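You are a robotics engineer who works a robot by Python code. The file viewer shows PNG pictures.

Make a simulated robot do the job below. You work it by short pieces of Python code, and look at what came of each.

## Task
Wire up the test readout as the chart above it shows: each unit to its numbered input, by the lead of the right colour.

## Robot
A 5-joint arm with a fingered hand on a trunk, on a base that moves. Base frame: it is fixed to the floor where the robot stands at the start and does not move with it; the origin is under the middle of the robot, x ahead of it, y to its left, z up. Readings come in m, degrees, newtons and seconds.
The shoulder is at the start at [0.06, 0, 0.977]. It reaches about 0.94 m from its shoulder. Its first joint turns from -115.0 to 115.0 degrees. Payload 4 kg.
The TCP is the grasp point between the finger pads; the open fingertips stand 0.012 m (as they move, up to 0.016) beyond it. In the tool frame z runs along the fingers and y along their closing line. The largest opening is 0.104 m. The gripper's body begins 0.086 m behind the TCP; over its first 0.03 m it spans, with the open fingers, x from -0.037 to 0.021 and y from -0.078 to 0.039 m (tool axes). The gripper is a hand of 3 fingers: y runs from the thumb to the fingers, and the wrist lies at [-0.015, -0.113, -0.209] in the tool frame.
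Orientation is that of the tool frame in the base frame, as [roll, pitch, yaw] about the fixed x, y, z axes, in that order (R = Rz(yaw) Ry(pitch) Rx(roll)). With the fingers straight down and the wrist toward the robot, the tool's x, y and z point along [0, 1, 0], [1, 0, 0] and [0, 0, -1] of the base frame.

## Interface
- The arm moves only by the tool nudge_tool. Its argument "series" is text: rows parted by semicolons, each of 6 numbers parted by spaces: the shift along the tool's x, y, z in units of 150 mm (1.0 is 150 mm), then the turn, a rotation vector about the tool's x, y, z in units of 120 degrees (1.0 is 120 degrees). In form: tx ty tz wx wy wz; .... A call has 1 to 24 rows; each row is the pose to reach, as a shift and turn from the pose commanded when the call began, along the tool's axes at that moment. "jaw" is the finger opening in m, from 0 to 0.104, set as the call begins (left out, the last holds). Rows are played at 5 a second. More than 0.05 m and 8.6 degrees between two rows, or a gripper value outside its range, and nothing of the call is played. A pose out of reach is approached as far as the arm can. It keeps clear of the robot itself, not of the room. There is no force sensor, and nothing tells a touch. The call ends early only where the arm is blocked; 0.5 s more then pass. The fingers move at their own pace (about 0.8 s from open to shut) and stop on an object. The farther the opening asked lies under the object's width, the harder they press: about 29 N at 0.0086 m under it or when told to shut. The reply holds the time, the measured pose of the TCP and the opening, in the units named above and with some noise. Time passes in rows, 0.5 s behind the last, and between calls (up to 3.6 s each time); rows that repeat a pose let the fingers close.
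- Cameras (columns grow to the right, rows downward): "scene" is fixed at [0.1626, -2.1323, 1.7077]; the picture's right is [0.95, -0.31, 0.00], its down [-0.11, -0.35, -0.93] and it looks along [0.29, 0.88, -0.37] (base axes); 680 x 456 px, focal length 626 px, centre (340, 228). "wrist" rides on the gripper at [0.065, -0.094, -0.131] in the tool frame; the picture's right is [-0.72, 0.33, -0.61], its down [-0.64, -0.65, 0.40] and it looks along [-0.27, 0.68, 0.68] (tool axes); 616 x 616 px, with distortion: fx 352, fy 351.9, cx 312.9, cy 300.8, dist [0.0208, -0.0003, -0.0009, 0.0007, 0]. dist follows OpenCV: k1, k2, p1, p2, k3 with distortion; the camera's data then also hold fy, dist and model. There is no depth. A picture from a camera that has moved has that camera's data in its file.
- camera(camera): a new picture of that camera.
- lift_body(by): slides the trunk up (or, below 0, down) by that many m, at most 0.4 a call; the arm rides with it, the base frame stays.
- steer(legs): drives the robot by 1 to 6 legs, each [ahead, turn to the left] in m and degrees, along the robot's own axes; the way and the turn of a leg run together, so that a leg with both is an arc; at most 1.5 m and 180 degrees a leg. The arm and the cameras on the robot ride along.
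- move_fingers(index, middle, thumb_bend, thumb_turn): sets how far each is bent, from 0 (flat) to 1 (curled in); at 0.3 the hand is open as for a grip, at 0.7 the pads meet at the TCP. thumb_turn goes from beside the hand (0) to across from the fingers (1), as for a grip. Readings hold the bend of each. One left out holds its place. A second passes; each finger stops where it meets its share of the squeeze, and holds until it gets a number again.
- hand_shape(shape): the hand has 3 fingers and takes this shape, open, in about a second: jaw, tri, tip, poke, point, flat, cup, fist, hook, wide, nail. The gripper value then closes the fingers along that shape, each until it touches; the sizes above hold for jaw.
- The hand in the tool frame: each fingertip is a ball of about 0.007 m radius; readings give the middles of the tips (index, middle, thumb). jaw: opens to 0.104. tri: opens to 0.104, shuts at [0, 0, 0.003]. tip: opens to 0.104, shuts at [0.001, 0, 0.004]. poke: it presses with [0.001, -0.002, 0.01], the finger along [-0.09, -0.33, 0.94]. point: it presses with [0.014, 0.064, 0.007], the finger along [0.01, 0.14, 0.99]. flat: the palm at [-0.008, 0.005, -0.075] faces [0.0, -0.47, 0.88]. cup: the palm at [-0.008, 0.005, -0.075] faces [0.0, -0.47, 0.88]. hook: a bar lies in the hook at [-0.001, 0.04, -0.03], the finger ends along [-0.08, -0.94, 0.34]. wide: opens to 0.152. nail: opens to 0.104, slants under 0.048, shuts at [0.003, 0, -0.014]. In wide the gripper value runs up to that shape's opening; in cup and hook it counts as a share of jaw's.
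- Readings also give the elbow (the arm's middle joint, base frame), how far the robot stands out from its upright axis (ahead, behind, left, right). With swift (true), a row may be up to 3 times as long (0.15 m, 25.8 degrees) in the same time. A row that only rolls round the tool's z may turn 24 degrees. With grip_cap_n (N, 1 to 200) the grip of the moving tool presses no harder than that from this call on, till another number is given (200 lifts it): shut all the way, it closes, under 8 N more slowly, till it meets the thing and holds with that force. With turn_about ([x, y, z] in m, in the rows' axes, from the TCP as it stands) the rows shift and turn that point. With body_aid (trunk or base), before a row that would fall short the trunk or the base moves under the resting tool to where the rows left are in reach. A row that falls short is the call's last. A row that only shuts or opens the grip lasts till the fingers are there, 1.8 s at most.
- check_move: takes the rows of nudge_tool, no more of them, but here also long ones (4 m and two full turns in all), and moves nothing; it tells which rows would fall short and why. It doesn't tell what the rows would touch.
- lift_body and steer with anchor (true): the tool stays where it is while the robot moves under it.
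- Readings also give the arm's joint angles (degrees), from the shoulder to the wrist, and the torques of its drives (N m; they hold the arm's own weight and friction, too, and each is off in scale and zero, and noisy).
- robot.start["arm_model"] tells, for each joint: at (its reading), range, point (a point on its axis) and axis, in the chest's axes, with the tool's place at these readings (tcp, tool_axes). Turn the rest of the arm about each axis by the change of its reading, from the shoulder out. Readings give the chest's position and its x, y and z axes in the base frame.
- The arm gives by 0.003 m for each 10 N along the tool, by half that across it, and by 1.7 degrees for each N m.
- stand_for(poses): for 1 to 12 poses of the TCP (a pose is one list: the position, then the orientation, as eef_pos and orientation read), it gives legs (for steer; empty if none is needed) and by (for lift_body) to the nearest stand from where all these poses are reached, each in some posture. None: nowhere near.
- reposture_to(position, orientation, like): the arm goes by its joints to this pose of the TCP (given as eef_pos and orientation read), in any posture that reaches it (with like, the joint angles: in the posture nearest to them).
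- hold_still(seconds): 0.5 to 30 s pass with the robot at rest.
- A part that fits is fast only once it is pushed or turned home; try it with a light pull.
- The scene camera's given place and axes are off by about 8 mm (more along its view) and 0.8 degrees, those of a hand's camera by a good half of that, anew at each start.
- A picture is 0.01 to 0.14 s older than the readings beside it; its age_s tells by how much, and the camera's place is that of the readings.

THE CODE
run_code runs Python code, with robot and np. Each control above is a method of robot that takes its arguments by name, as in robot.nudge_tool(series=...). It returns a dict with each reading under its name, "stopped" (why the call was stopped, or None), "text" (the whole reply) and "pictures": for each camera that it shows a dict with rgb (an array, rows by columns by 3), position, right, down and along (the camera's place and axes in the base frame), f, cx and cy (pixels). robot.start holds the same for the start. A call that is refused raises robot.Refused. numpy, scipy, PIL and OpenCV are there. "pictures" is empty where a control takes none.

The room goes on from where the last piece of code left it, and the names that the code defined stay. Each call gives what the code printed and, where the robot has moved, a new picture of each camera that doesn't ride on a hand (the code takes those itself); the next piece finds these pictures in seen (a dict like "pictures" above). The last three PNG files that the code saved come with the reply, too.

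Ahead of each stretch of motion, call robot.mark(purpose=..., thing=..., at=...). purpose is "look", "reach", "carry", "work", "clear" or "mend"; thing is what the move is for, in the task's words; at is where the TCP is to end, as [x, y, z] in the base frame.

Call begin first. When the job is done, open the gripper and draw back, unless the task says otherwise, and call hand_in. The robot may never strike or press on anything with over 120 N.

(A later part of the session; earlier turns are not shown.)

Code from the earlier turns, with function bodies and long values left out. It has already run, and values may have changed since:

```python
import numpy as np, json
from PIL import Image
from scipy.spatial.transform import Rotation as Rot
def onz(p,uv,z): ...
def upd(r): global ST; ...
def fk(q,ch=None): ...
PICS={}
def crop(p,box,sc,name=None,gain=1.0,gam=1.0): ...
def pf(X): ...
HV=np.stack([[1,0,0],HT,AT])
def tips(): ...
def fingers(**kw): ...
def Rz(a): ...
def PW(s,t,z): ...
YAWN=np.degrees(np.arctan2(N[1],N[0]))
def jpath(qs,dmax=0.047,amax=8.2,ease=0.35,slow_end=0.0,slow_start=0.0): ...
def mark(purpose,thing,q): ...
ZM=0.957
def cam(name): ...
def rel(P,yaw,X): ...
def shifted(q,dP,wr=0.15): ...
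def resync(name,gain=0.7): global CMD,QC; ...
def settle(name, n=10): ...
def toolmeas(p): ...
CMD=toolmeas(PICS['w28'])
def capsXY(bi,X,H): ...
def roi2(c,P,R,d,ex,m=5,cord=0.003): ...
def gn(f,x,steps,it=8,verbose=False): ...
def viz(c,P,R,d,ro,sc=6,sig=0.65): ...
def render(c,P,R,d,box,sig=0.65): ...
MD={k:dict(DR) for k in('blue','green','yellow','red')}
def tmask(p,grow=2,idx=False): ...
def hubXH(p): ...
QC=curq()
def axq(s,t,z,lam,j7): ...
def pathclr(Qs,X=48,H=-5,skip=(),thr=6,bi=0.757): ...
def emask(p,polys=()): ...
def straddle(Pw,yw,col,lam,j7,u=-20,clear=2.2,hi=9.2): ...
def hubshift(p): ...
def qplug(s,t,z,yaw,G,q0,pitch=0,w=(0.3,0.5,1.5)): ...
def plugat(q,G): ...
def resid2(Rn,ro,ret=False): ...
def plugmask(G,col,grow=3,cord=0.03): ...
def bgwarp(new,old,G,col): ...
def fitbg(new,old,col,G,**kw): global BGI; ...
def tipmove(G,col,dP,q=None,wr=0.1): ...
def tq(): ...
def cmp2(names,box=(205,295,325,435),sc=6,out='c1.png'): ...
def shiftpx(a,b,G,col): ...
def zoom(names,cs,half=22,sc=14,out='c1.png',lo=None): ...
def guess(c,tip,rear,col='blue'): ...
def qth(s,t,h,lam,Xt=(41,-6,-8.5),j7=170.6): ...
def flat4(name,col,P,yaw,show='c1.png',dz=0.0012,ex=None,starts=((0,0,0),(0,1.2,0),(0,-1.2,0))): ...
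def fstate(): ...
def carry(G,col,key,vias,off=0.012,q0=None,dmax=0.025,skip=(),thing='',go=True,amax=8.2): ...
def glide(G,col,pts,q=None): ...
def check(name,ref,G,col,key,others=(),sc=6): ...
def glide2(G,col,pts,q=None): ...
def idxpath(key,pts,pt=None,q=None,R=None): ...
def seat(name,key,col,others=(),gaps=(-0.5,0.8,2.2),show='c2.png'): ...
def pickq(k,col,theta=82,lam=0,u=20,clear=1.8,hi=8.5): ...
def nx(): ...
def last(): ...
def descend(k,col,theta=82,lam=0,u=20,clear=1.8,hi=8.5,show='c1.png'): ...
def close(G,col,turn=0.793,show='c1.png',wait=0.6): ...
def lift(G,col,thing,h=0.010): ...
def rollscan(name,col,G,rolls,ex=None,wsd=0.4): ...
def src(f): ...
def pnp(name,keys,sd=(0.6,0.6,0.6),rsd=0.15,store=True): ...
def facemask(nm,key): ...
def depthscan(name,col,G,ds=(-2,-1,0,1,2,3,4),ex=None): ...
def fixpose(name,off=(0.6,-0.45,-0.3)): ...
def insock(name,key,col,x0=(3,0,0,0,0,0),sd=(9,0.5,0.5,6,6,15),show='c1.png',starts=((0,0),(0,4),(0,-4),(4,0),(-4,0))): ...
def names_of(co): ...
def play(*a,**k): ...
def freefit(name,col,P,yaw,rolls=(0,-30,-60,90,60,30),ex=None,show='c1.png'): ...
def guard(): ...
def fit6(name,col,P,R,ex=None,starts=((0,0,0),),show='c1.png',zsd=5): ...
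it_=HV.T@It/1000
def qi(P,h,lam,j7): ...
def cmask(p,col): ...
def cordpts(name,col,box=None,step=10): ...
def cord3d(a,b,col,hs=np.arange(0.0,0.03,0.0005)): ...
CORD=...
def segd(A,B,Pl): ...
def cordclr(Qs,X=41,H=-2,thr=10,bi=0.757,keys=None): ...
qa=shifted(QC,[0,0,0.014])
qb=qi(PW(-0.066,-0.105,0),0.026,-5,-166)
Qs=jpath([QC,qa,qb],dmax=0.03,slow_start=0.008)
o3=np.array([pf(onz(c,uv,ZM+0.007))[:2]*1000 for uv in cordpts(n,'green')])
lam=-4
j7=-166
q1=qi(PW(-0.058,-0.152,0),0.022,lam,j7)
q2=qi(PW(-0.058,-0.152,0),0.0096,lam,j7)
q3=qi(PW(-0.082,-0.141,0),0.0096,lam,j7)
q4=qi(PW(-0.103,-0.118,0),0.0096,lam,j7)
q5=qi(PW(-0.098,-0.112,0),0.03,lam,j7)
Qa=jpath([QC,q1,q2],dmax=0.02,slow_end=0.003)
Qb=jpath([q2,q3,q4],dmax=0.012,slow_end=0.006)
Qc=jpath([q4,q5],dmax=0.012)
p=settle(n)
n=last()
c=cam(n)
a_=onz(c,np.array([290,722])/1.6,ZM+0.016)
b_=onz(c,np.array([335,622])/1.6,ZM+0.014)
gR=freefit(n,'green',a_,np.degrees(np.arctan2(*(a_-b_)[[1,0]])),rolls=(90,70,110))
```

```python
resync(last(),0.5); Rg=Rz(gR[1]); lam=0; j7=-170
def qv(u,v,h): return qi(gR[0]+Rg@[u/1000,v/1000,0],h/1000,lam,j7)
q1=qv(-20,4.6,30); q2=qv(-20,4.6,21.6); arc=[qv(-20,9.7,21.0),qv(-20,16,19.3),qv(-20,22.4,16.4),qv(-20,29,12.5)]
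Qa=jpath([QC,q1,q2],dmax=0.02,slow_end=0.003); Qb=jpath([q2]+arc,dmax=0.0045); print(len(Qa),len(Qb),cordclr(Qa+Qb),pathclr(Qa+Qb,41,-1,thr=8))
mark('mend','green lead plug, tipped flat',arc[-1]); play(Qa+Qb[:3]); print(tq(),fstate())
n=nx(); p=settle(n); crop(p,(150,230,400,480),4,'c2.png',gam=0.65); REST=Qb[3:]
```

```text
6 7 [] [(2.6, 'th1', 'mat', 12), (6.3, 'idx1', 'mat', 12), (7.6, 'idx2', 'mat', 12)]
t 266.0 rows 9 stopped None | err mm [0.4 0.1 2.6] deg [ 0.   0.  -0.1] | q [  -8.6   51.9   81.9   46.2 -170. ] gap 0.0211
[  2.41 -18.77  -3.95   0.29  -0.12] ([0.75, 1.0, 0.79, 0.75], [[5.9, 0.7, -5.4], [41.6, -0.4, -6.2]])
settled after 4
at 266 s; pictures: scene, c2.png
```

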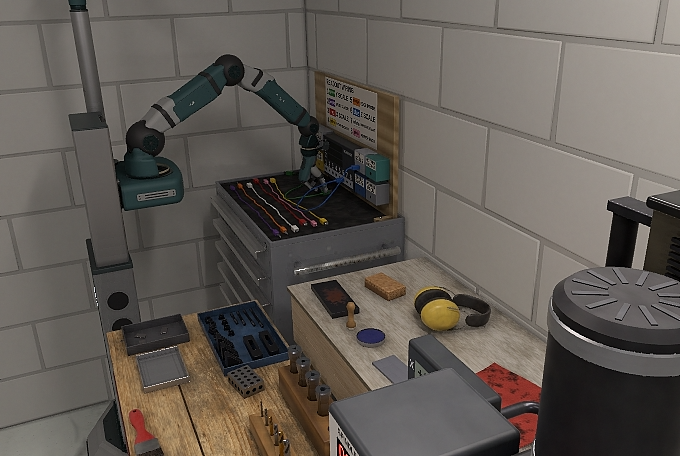

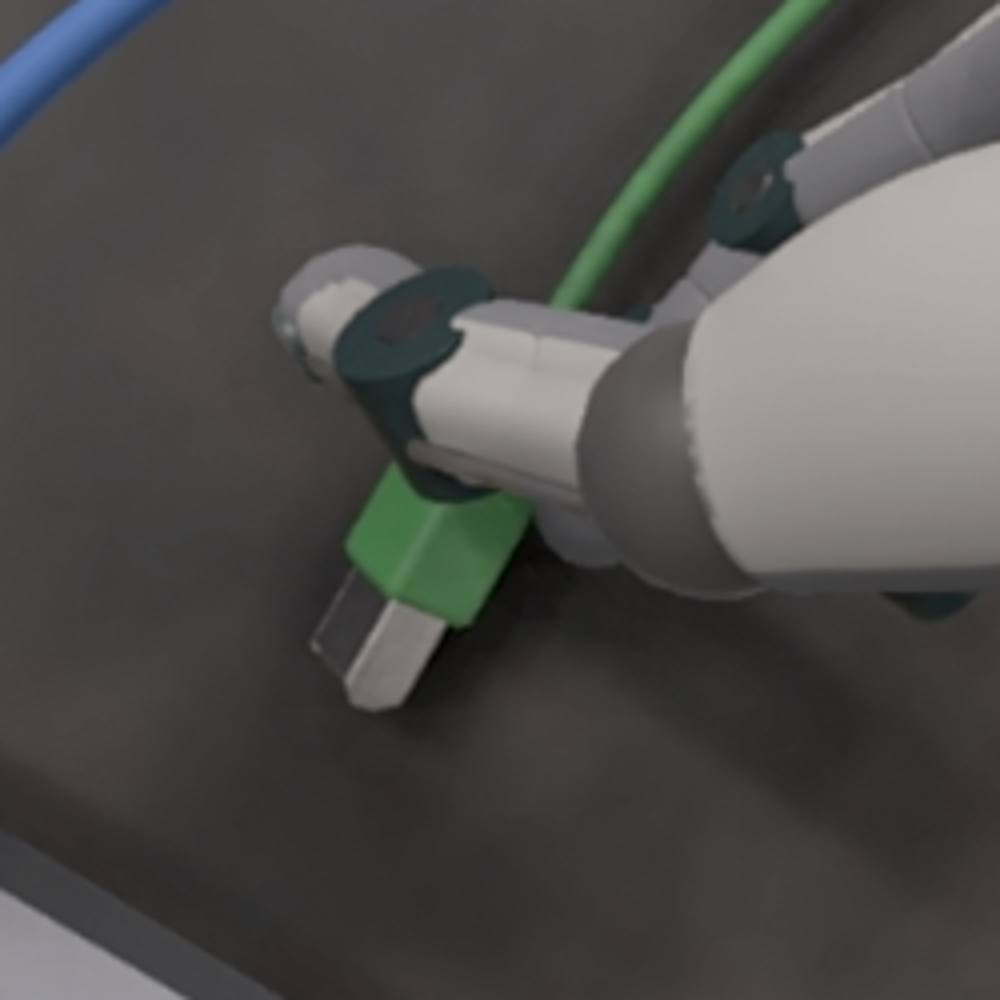

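```python
n=last(); g4=freefit(n,'green',gR[0]+Rg@[0,0.004,0],gR[1],rolls=(90,75,60)); print(rel(gR[0],gR[1],g4[0]))
Pt,Rt=toolmeas(PICS[n]); print('index rel',rel(gR[0],gR[1],Pt+Rt@tips()[0]),((Pt+Rt@tips()[0])[2]-ZM)*1000, 'cmd',rel(gR[0],gR[1],CMD[0]+CMD[1]@it_))
```

```text
[-0.0307 -0.1265  0.9702] yaw 9.4 roll 71.9 rms 12.34
[-0.0307 -0.1266  0.9702] yaw 9.2 roll 71.5 rms 12.35
[-0.0306 -0.1265  0.9702] yaw 9.7 roll 71.5 rms 12.35
[ 0.3  3.3 10.3]
index rel [-21.2  15.9  22.5] 22.46472343023398 cmd [-20.   15.4  19.5]
at 266 s; pictures: c1.png
```

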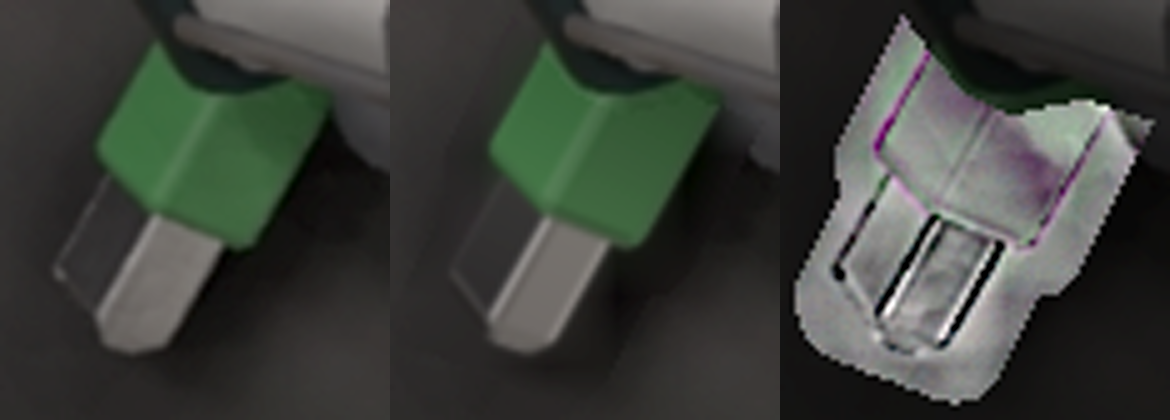

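```python
arc=[qv(-20,19.8,17.6),qv(-20,23.5,14.0),qv(-20,26.5,11.0),qv(-20,29.5,9.6)]; Qb=jpath([QC]+arc,dmax=0.004)
play(Qb); print(tq(),fstate()); n=nx(); p=settle(n); crop(p,(150,230,400,480),4,'c2.png',gam=0.65)
g4=freefit(n,'green',gR[0]+Rg@[0,0.011,0],gR[1],rolls=(90,45,0)); print(rel(gR[0],gR[1],g4[0]))
```

```text
t 267.9 rows 6 stopped None | err mm [-0.1 -0.5 -0.9] deg [0.02 0.16 0.16] | q [  -9.9   53.3   81.7   45.1 -170.2] gap 0.0212
[  1.04 -22.74  -6.26  -0.22  -0.2 ] ([0.75, 1.0, 0.77, 0.75], [[6.1, -0.4, -5.9], [42.4, 0.9, -6.1]])
settled after 2
[-0.0323 -0.1205  0.9697] yaw 9.4 roll -31.1 rms 11.19
[-0.0327 -0.121   0.9702] yaw 9.9 roll 70.3 rms 11.24
[-0.0333 -0.1187  0.9704] yaw 21.1 roll 52.6 rms 14.39
[-0.4  9.6  9.9]
at 268 s; pictures: scene, c2.png, c1.png
```

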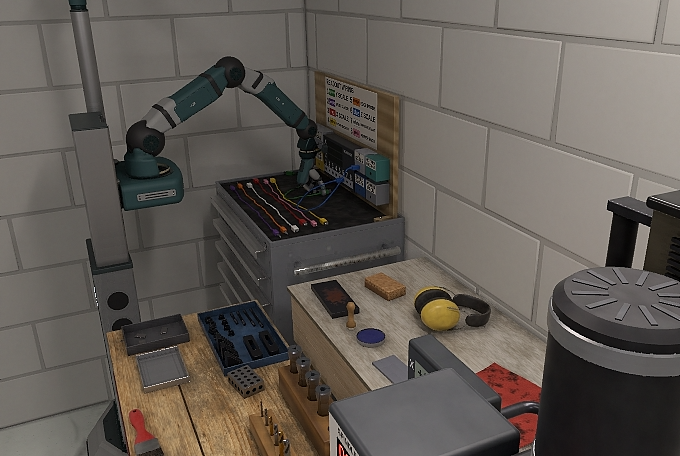

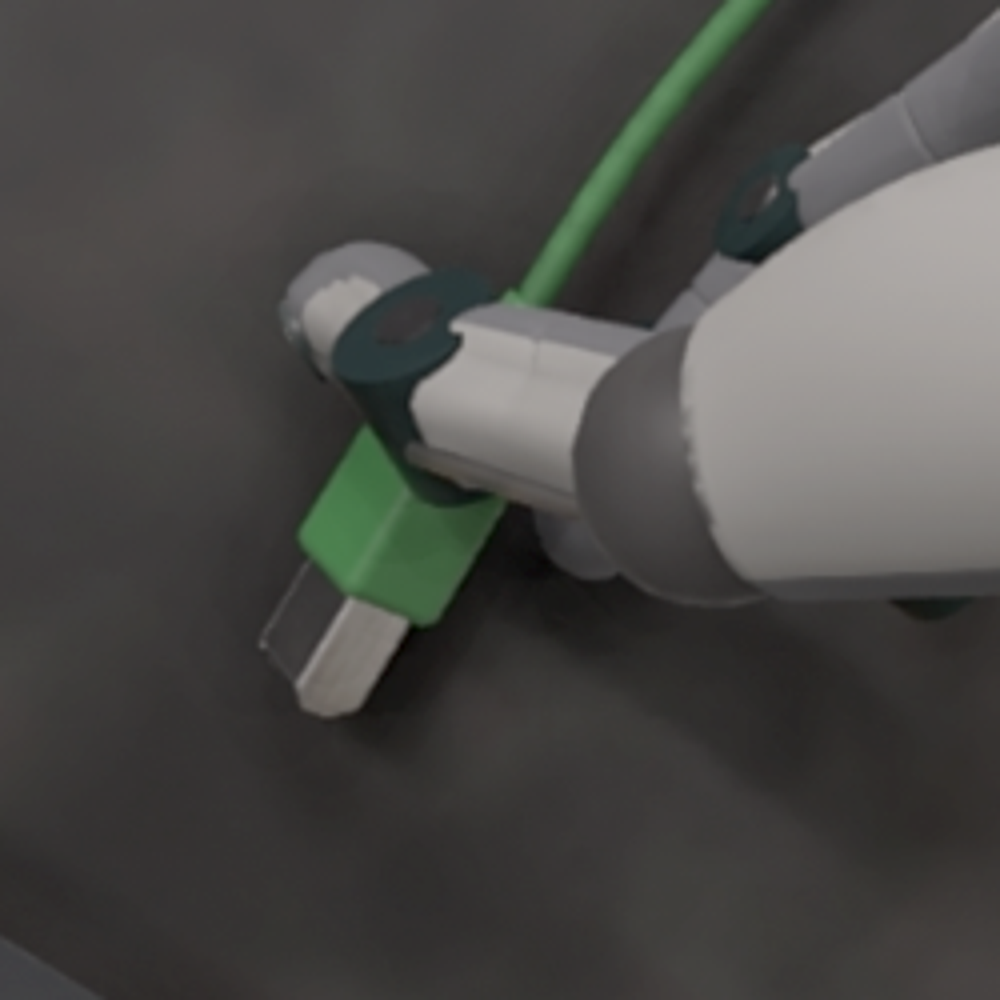

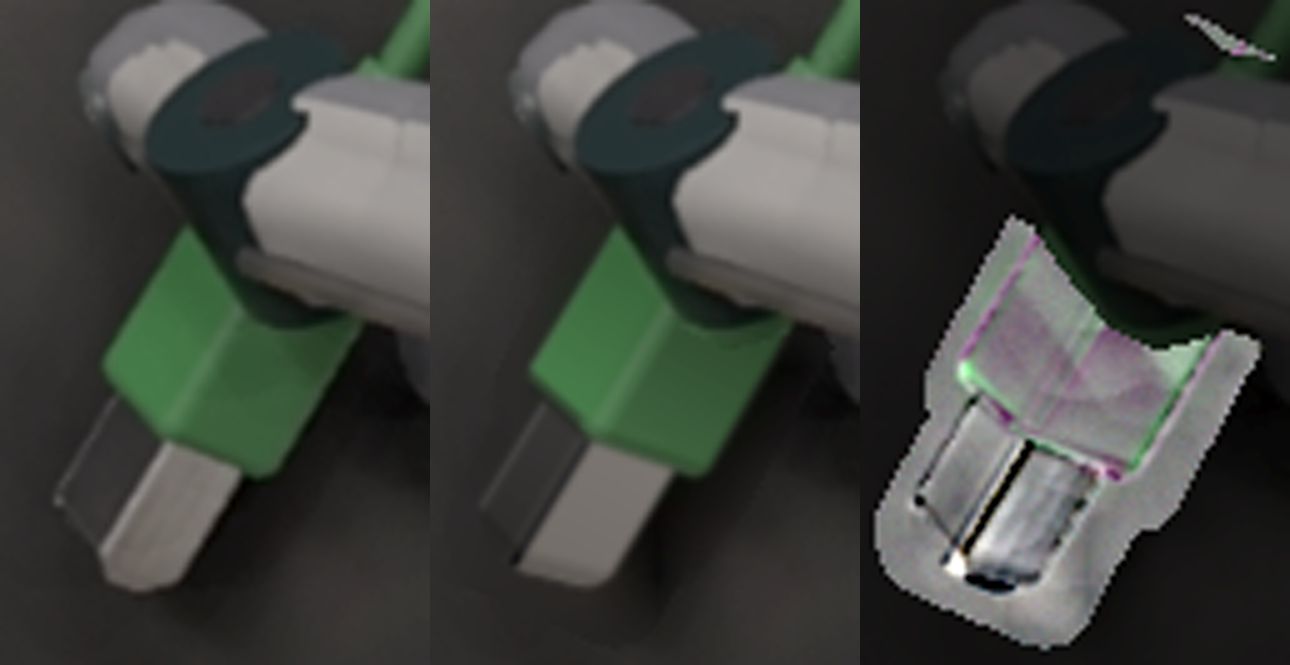

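```python
It=np.array([5.5,-0.6,-5.7]); it_=HV.T@It/1000; resync(last(),0.5)
qa=qv(-20,27,20); qb=qv(-20,14,29); Qs=jpath([QC,qa,qb],dmax=0.012); mark('mend','green lead plug, tipped flat',qb); play(Qs); fingers(thumb_turn=0.72)
n=nx(); p=settle(n); print(hubXH(p)); crop(p,(150,230,400,480),4,'c2.png',gam=0.65)
g4=freefit(n,'green',gR[0]+Rg@[0,0.007,0],gR[1],rolls=(90,70)); print(rel(gR[0],gR[1],g4[0]))
```

```text
t 269.1 rows 4 stopped None | err mm [ 0.1 -0.5  0.1] deg [-0.01  0.05  0.14] | q [  -8.5   51.3   81.9   46.9 -170.2] gap 0.0212
bend [0.75, 1.0, 0.78, 0.8] stopped None gap 0.0133 
 tips tool [[6.1, -3.9, -4.5], [-10.1, -7.4, -57.3], [34.7, -4.1, -1.6]] 
 XHD [[6.1, -0.4, -5.9], [-10.1, 28.6, -50.2], [34.7, -2.3, -3.7]]
settled after 2
[34.  -4.5]
[-0.0321 -0.1224  0.9697] yaw 10.3 roll 98.5 rms 14.05
[-0.0322 -0.1232  0.9699] yaw 5.7 roll 101.8 rms 14.20
[-0.5  7.6  9.8]
at 270 s; pictures: scene, c2.png, c1.png
```

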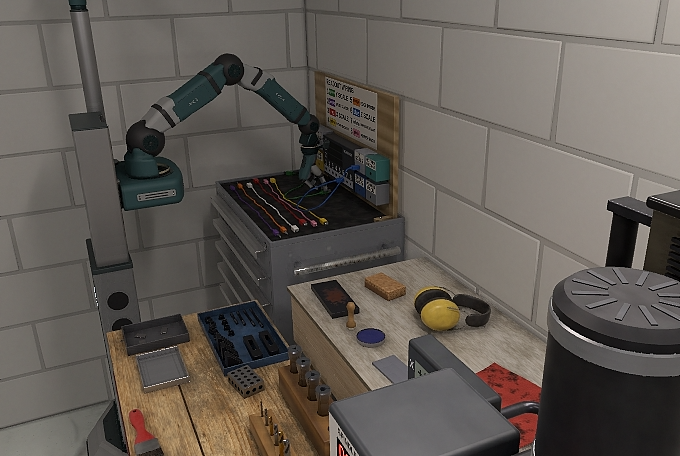

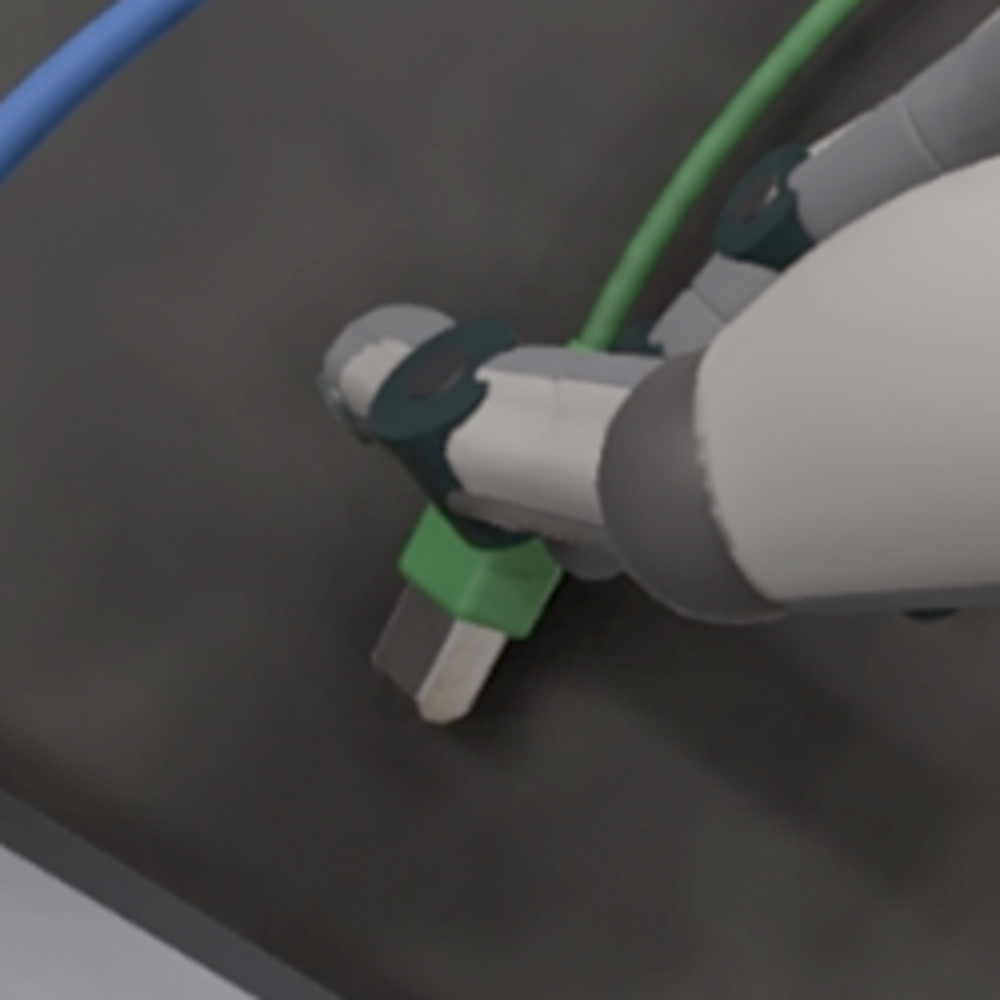

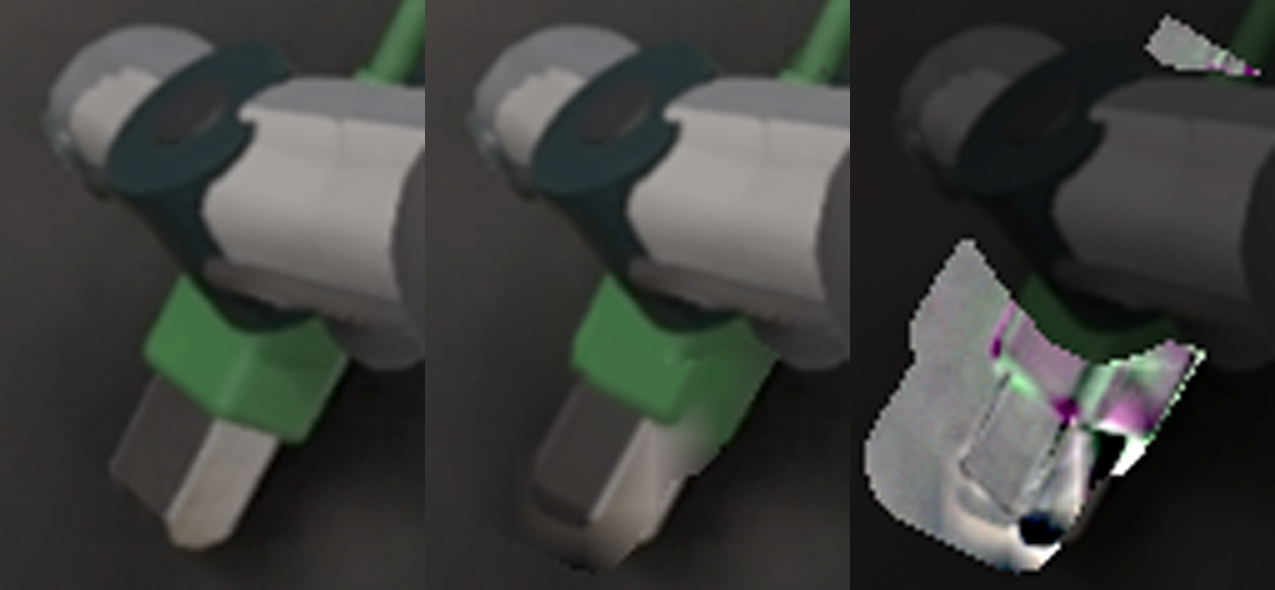

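```python
def rollfit(name,col,P,yaw,rolls,ex=None,show='c1.png'):
    c=cam(name); d=MD[col]; ex=tmask(PICS[name],2) if ex is None else ex; out=[]
    def po(x):
        r=np.radians(x[3]); h=((d['H']-2*d['rr'])*abs(np.cos(r))+(d['W']-2*d['rr'])*abs(np.sin(r)))/2+d['rr']+0.0012
        return np.array([x[0]/1000,x[1]/1000,ZM+h]),Rz(x[2])@Rot.from_euler('x',x[3],degrees=True).as_matrix()
    x0=np.array([P[0]*1000,P[1]*1000,yaw,rolls[0]]); ro=roi2(c,*po(x0),d,ex,m=9)
    for r_ in rolls:
        x=x0.copy(); x[3]=r_+0.01
        for sig in (1.3,0.7): x,cost,sd=gn(lambda x:resid2(render(c,*po(x),d,ro['box'],sig),ro),x,[.2,.2,.6,1.5],it=8)
        out.append((cost,x))
    out.sort(key=lambda a:a[0])
    for cost,x in out[:3]: print(pf(po(x)[0]).round(4),'yaw %.1f roll %.1f rms %.2f'%(x[2]-YAWN,x[3],np.sqrt(cost/ro['I'].size)))
    x=out[0][1]
    if show: Image.fromarray(viz(c,*po(x),d,ro,sc=5)).save(show)
    return po(x)[0],x[2],x[3]
g4=rollfit(last(),'green',gR[0]+Rg@[0,0.0115,0],gR[1],(62,75,50)); print(rel(gR[0],gR[1],g4[0]))
crop(PICS[last()],(0,0,616,616),1.6,'c2.png',gam=0.65)
```

```text
[-0.0326 -0.1195  0.9703] yaw 12.2 roll 65.4 rms 12.25
[-0.0326 -0.1195  0.9703] yaw 11.9 roll 65.7 rms 12.26
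[-0.0326 -0.1195  0.9704] yaw 12.2 roll 65.1 rms 12.27
[-0.5 10.6 10.5]
at 270 s; pictures: c1.png, c2.png
```

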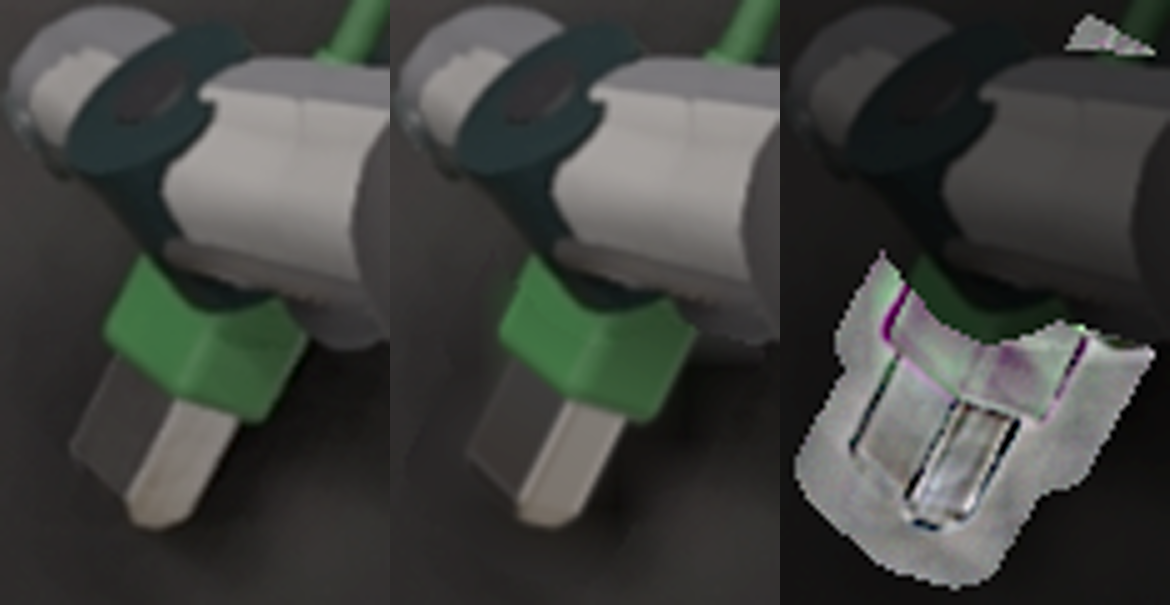

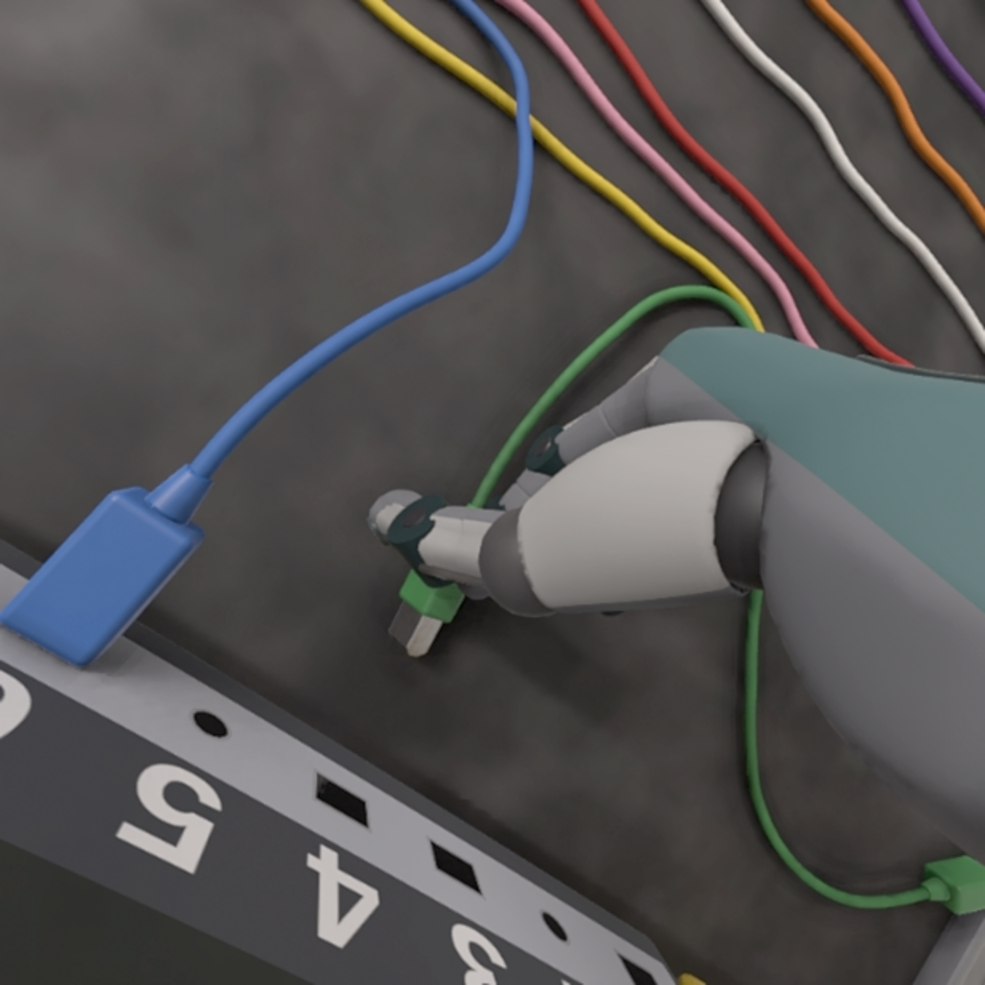

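```python
gR=g4; Rg=Rz(gR[1]); resync(last(),0.5)
q1=qv(-17,-9,29); q2=qv(-17,-13,25); q3=qv(-17,-12.5,20.8); q4=qv(-17,12,20.6)
Qa=jpath([QC,q1,q2,q3],dmax=0.012,slow_end=0.003); Qb=jpath([q3,q4],dmax=0.005); print(len(Qa),len(Qb),cordclr(Qa+Qb,34),pathclr(Qa+Qb,34,-3,thr=8))
mark('mend','green lead plug, tipped flat',q4); play(Qa+Qb); print(tq(),fstate())
n=nx(); p=settle(n); crop(p,(150,230,400,480),4,'c2.png',gam=0.65)
```

```text
4 6 [] []
t 272.5 rows 10 stopped None | err mm [-0.3  0.1  0.1] deg [-0.01  0.05 -0.22] | q [  -9.3   52.3   81.4   46.4 -169.8] gap 0.0133
[  1.34 -22.58  -6.13  -0.23  -0.19] ([0.75, 1.0, 0.76, 0.79], [[4.5, -1.5, -5.1], [34.7, -2.3, -3.7]])
at 272 s; pictures: scene, c2.png
```

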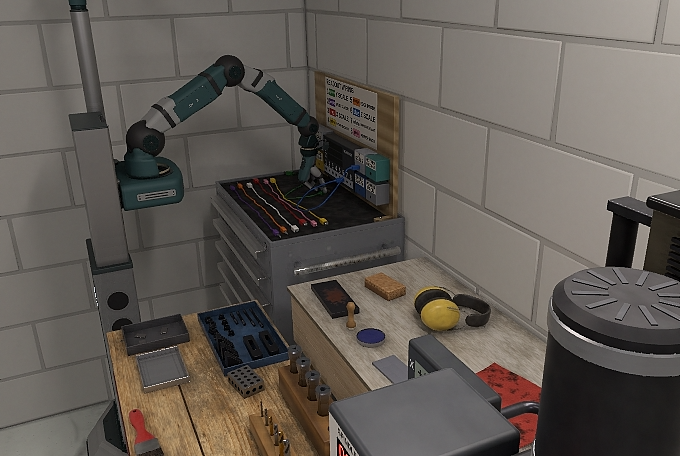

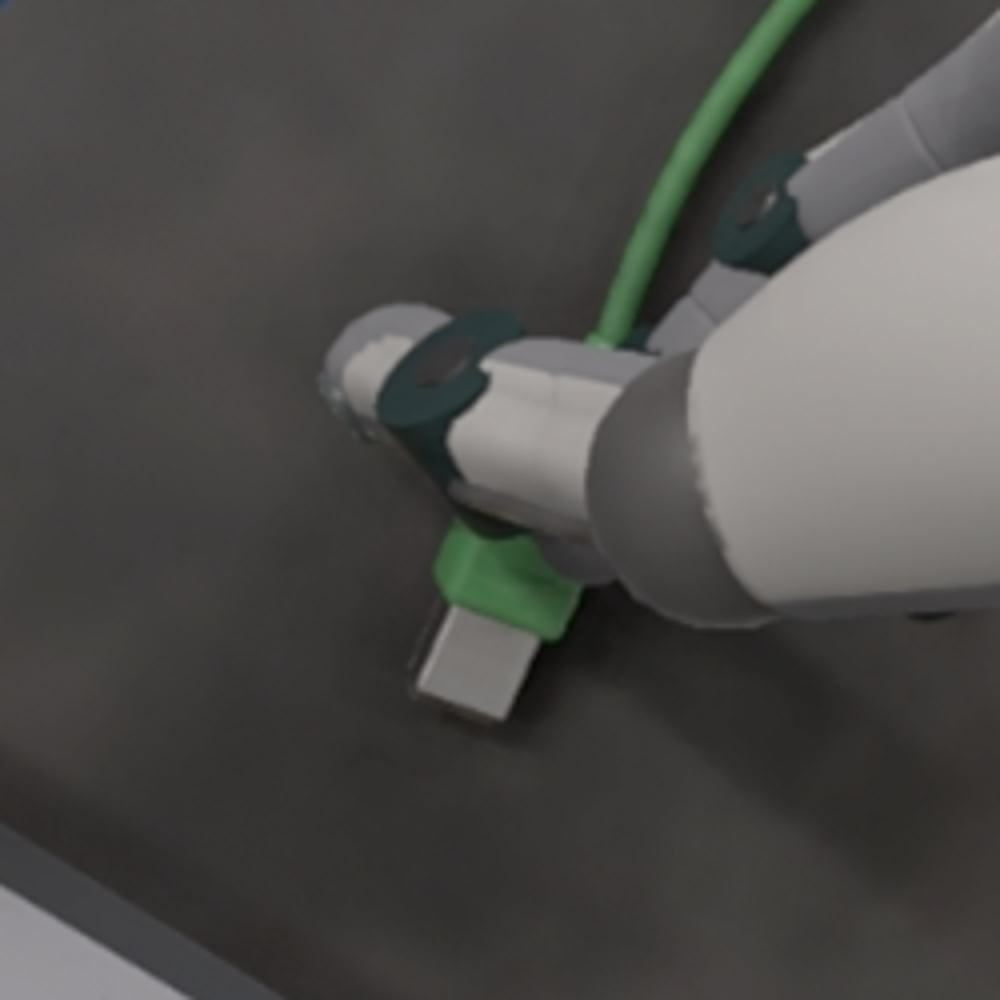

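```python
n=last(); g5=rollfit(n,'green',gR[0]+Rg@[0,0.011,0],gR[1]+2,(0,10,-8),show=None); print(rel(gR[0],gR[1],g5[0]))
gR=g5; Rg=Rz(gR[1]); It=np.array([5.0,-1.2,-5.3]); it_=HV.T@It/1000
q1=qv(-17,3,24); q2=qv(-16,17,23); Qs=jpath([QC,q1,q2],dmax=0.008); mark('reach','green lead plug',q2); play(Qs); fingers(thumb_turn=0.65)
n=nx(); p=settle(n); print(hubXH(p)); crop(p,(0,0,616,616),1.6,'c2.png',gam=0.65); g5=rollfit(n,'green',gR[0],gR[1],(0,10,30)); print(rel(gR[0],gR[1],g5[0]))
```

```text
[-0.035  -0.1094  0.9673] yaw 15.5 roll 1.8 rms 12.44
[-0.035  -0.1094  0.9673] yaw 15.5 roll 1.4 rms 12.44
[-0.035  -0.1094  0.9674] yaw 15.3 roll -2.7 rms 12.54
[-0.2 10.3  7.4]
t 273.7 rows 4 stopped None | err mm [-0.3  0.6  0.3] deg [-0.01  0.05 -0.34] | q [ -10.6   51.7   82.    46.3 -169.7] gap 0.013
bend [0.75, 1.0, 0.77, 0.75] stopped None gap 0.0211 
 tips tool [[6.4, -5.2, -2.3], [-10.1, -7.4, -57.3], [41.7, -3.9, -5.4]] 
 XHD [[6.4, -2.8, -5.0], [-10.1, 28.6, -50.2], [41.7, 0.1, -6.7]]
settled after 4
[40.7 -1.2]
[-0.0333 -0.1148  0.9704] yaw 26.6 roll -63.2 rms 13.48
[-0.0349 -0.1056  0.9703] yaw 24.1 roll 67.6 rms 14.22
[-0.035  -0.1065  0.9703] yaw 17.5 roll 67.4 rms 15.17
[ 0.2 -5.6 10.5]
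at 275 s; pictures: scene, c2.png, c1.png
```

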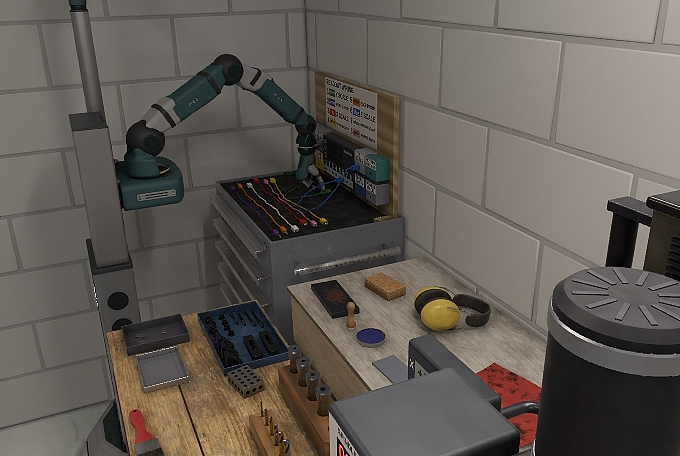

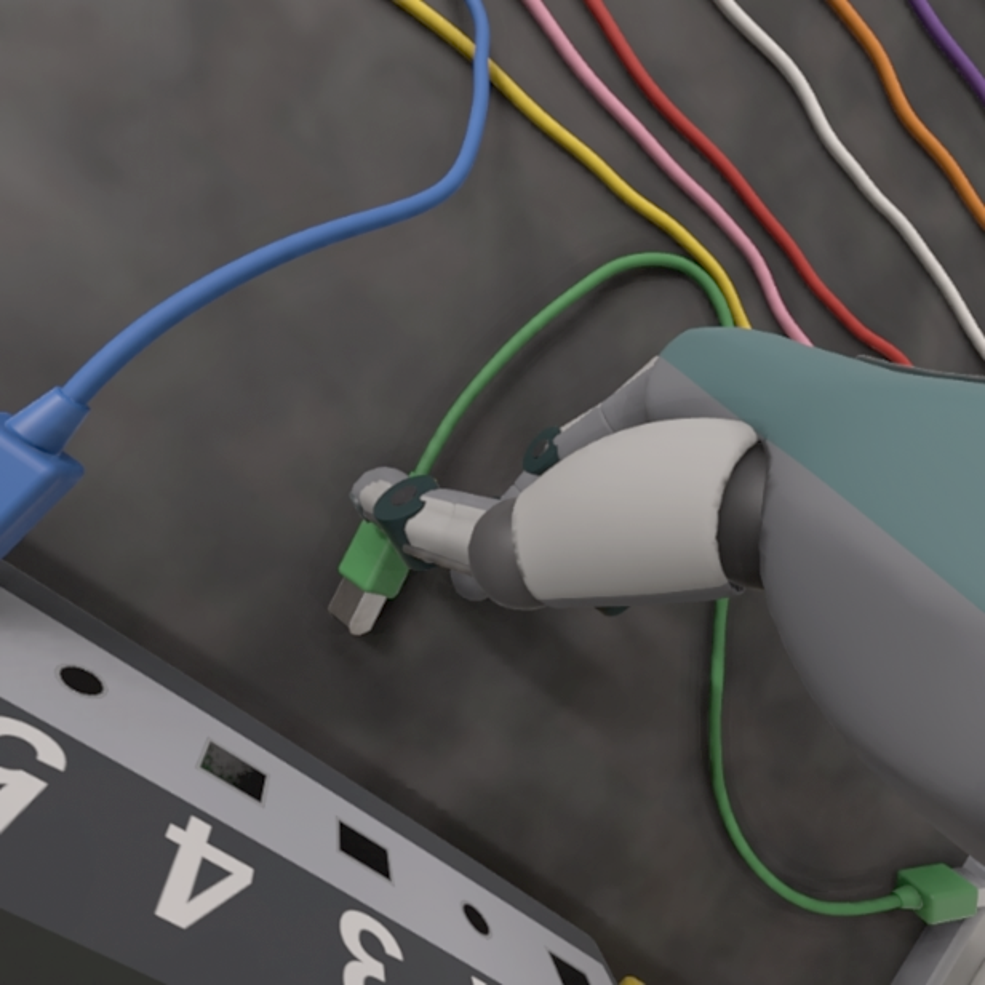

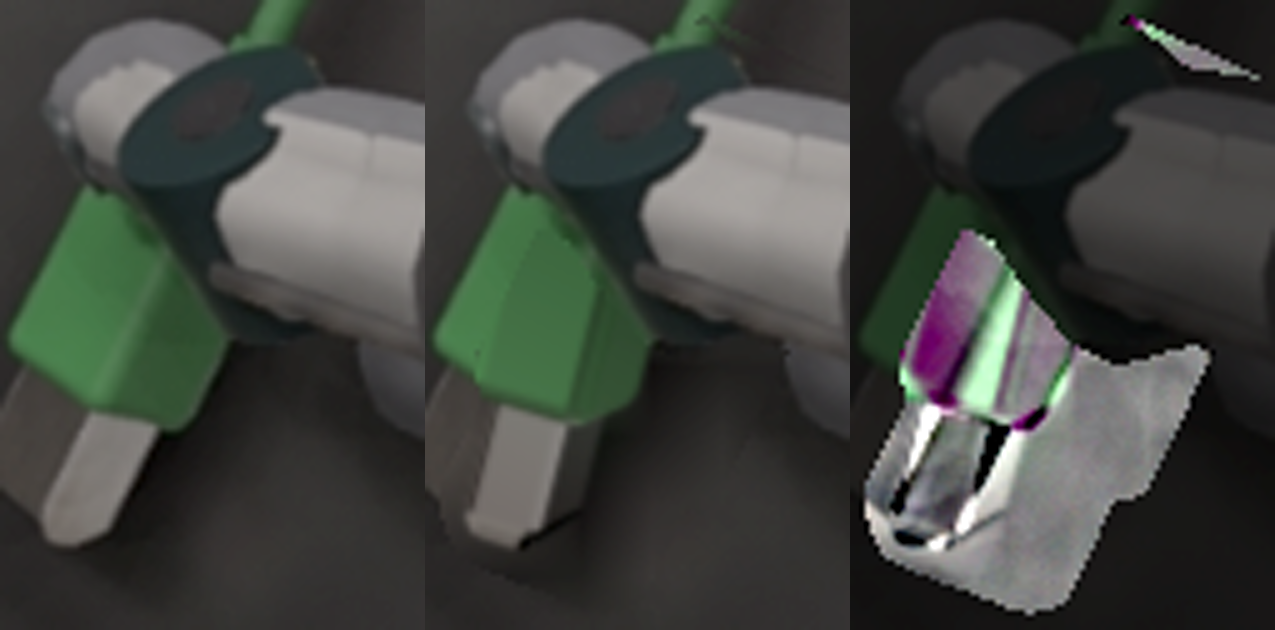

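```python
n=last(); g6=rollfit(n,'green',gR[0]+Rg@[0,-0.011,0],gR[1]-2,(62,70,55)); print(rel(gR[0],gR[1],g6[0]))
```

```text
[-0.032  -0.1179  0.9704] yaw 15.6 roll 56.3 rms 10.83
[-0.032  -0.1179  0.9704] yaw 15.9 roll 56.7 rms 10.83
[-0.032  -0.1179  0.9704] yaw 15.8 roll 56.7 rms 10.84
[ 0.6 -9.  10.6]
at 275 s; pictures: c1.png
```

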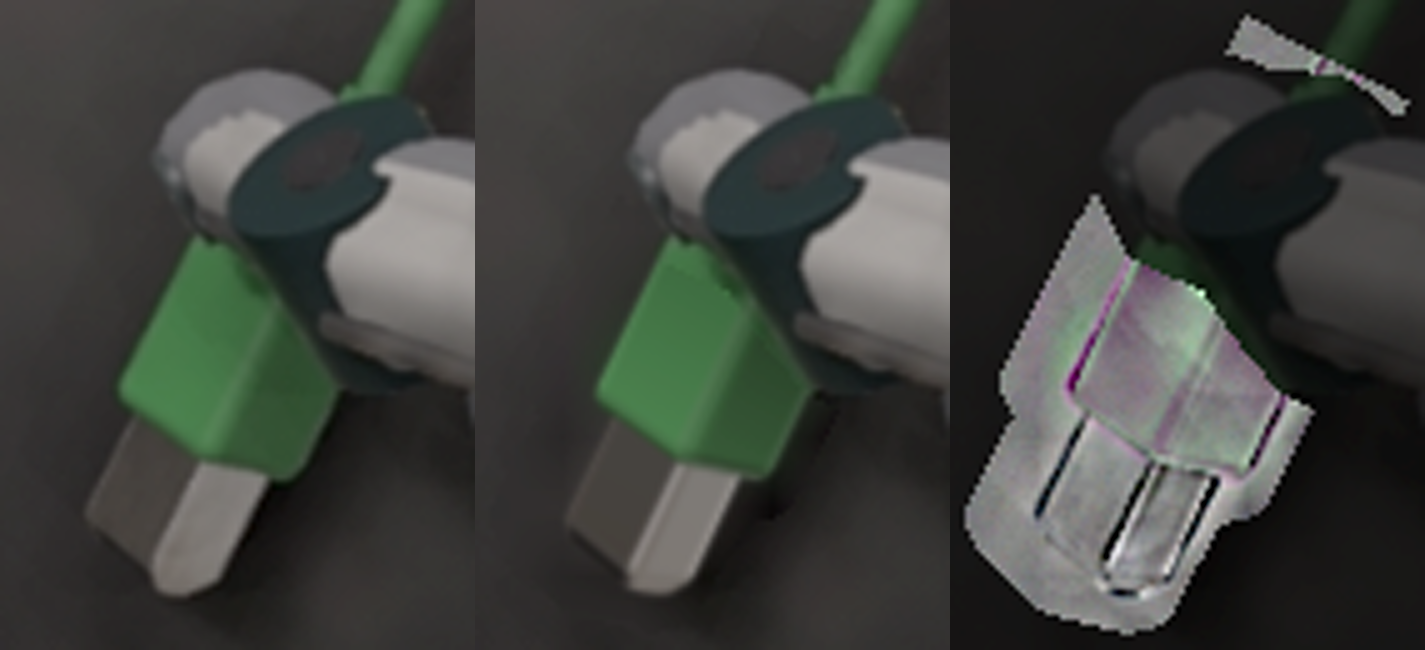

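```python
gR=g6; Rg=Rz(gR[1]); resync(last(),0.5); j7=-171; It=np.array([5.2,-1.2,-5.2]); it_=HV.T@It/1000
q0=qv(-16,22,29.5); q1=qv(-16,-7,29.5); q2=qv(-16,-12,26); q3=qv(-16,-11.5,20.8); q4=qv(-16,11.5,20.3)
Qa=jpath([QC,q0,q1,q2],dmax=0.016); mark('mend','green lead plug, tipped flat and caught',q4); play(Qa); fingers(thumb_turn=0.72)
Qb=jpath([q2,q3],dmax=0.004)+jpath([q3,q4],dmax=0.005); play(Qb); upd(robot.hold_still(seconds=6)); print(tq(),fstate())
n=nx(); p=settle(n); print(hubXH(p)); crop(p,(150,230,400,480),4,'c2.png',gam=0.65)
g7=rollfit(n,'green',gR[0]+Rg@[0,0.009,0],gR[1]+1,(0,8,-8)); print(rel(gR[0],gR[1],g7[0]))
Pt,Rt=toolmeas(p); print('index rel',rel(g7[0],g7[1],Pt+Rt@it_),'by reading',rel(g7[0],g7[1],Pt+Rt@tips()[0]),'thumb',rel(g7[0],g7[1],Pt+Rt@tips()[2]),'cmd',rel(g7[0],g7[1],CMD[0]+CMD[1]@it_))
```

```text
t 275.9 rows 4 stopped None | err mm [ 0.9 -1.3  1.9] deg [-0.02  0.1   0.04] | q [  -6.9   52.4   79.9   47.8 -171.2] gap 0.0211
bend [0.75, 1.0, 0.78, 0.8] stopped None gap 0.0124 
 tips tool [[6.4, -5.2, -2.3], [-10.1, -7.4, -57.3], [34.5, -4.0, -1.7]] 
 XHD [[6.4, -2.8, -5.0], [-10.1, 28.6, -50.2], [34.5, -2.2, -3.8]]
t 278.6 rows 8 stopped None | err mm [ 1.2 -0.3  0. ] deg [-0.04  0.2  -0.2 ] | q [  -9.1   52.6   80.9   46.7 -170.9] gap 0.0136
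[  1.01 -22.72  -6.47  -0.27  -0.18] ([0.75, 1.0, 0.77, 0.79], [[4.2, -0.6, -5.5], [32.6, -2.0, -3.7]])
[33.5 -3.3]
[-0.0334 -0.1107  0.9674] yaw 15.3 roll 2.5 rms 12.89
[-0.0335 -0.1107  0.9675] yaw 15.0 roll -3.3 rms 12.97
[-0.0338 -0.1109  0.9701] yaw 15.7 roll -38.7 rms 13.51
[0.5 7.4 7.5]
index rel [-15.5   3.2  20.2] by reading [-15.8   4.3  20.4] thumb [-21.9 -23.5  18.7] cmd [-16.5   4.   20.3]
at 285 s; pictures: scene, c2.png, c1.png
```

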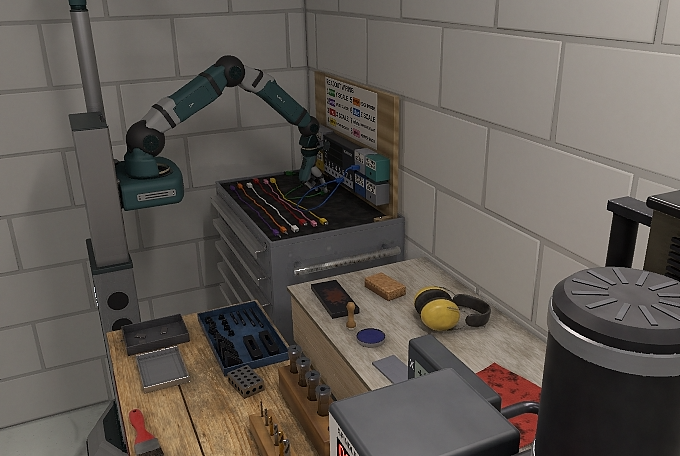

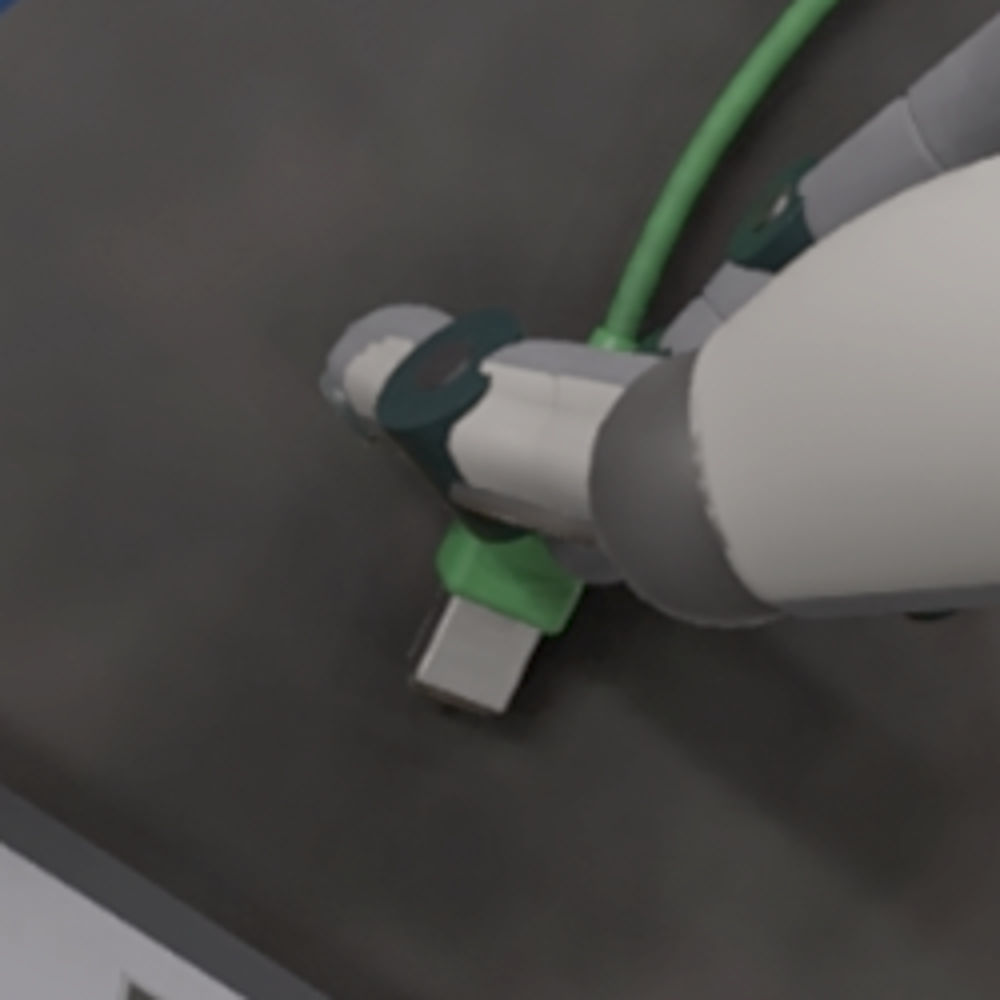

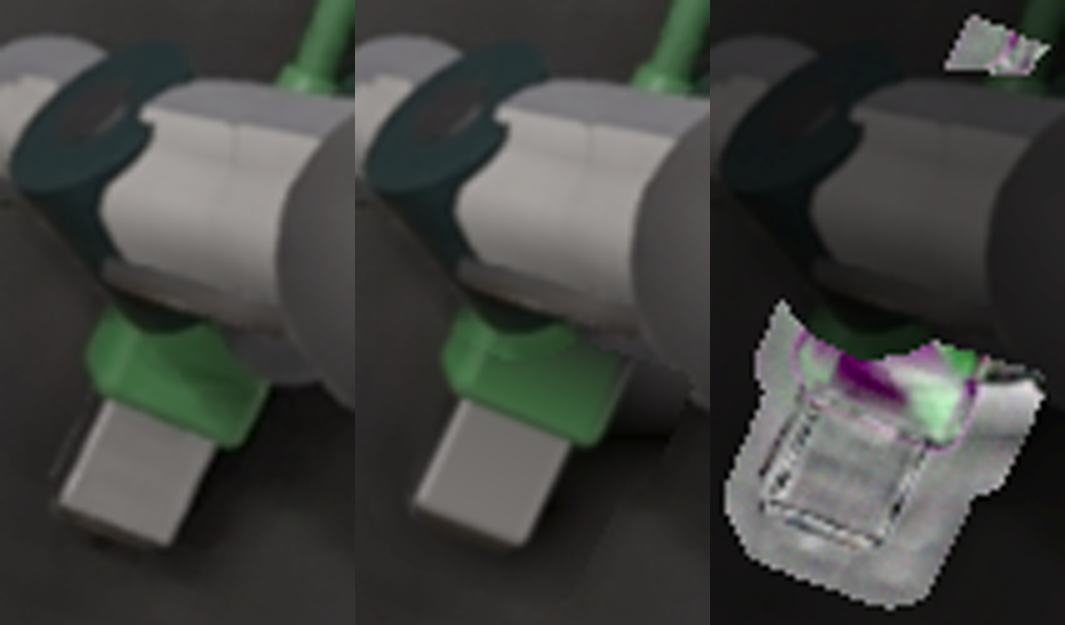

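```python
gR=g7; Rg=Rz(gR[1]); resync(last(),0.6)
arc=[qv(-16.5,7.6,20.3),qv(-16.5,10.3,18.0),qv(-16.5,11.9,16.4),qv(-16.5,12.9,14.9),qv(-16.5,13.4,13.5)]
play(arc); print(tq(),fstate()); n=nx(); p=settle(n); print(hubXH(p)); crop(p,(150,230,400,480),4,'c2.png',gam=0.65)
g8=rollfit(n,'green',gR[0],gR[1],(0,12,30)); print(rel(gR[0],gR[1],g8[0]))
Pt,Rt=toolmeas(p); print('index rel',rel(g8[0],g8[1],Pt+Rt@it_),'by reading',rel(g8[0],g8[1],Pt+Rt@tips()[0]),'thumb',rel(g8[0],g8[1],Pt+Rt@tips()[2]),'cmd',rel(g8[0],g8[1],CMD[0]+CMD[1]@it_))
```

```text
t 286.1 rows 5 stopped None | err mm [0.4 0.4 5.1] deg [ 0.12 -0.33  0.32] | q [ -10.1   52.4   81.8   45.4 -171.3] gap 0.0136
[  1.08 -15.98  -3.15   0.15  -0.18] ([0.76, 1.0, 0.78, 0.81], [[5.2, -1.5, -7.6], [33.7, -2.3, -4.5]])
settled after 2
[33.6 -4.3]
[-0.034  -0.1082  0.9689] yaw 16.4 roll -18.0 rms 11.65
[-0.0345 -0.1084  0.9698] yaw 17.2 roll 80.0 rms 12.30
[-0.0345 -0.1083  0.9698] yaw 17.5 roll 79.5 rms 12.33
[0.1 2.6 9. ]
index rel [-16.2  12.4  18.8] by reading [-15.9  12.3  21.3] thumb [-22.4 -15.5  18.1] cmd [-16.4  11.2  13.5]
at 287 s; pictures: scene, c2.png, c1.png
```

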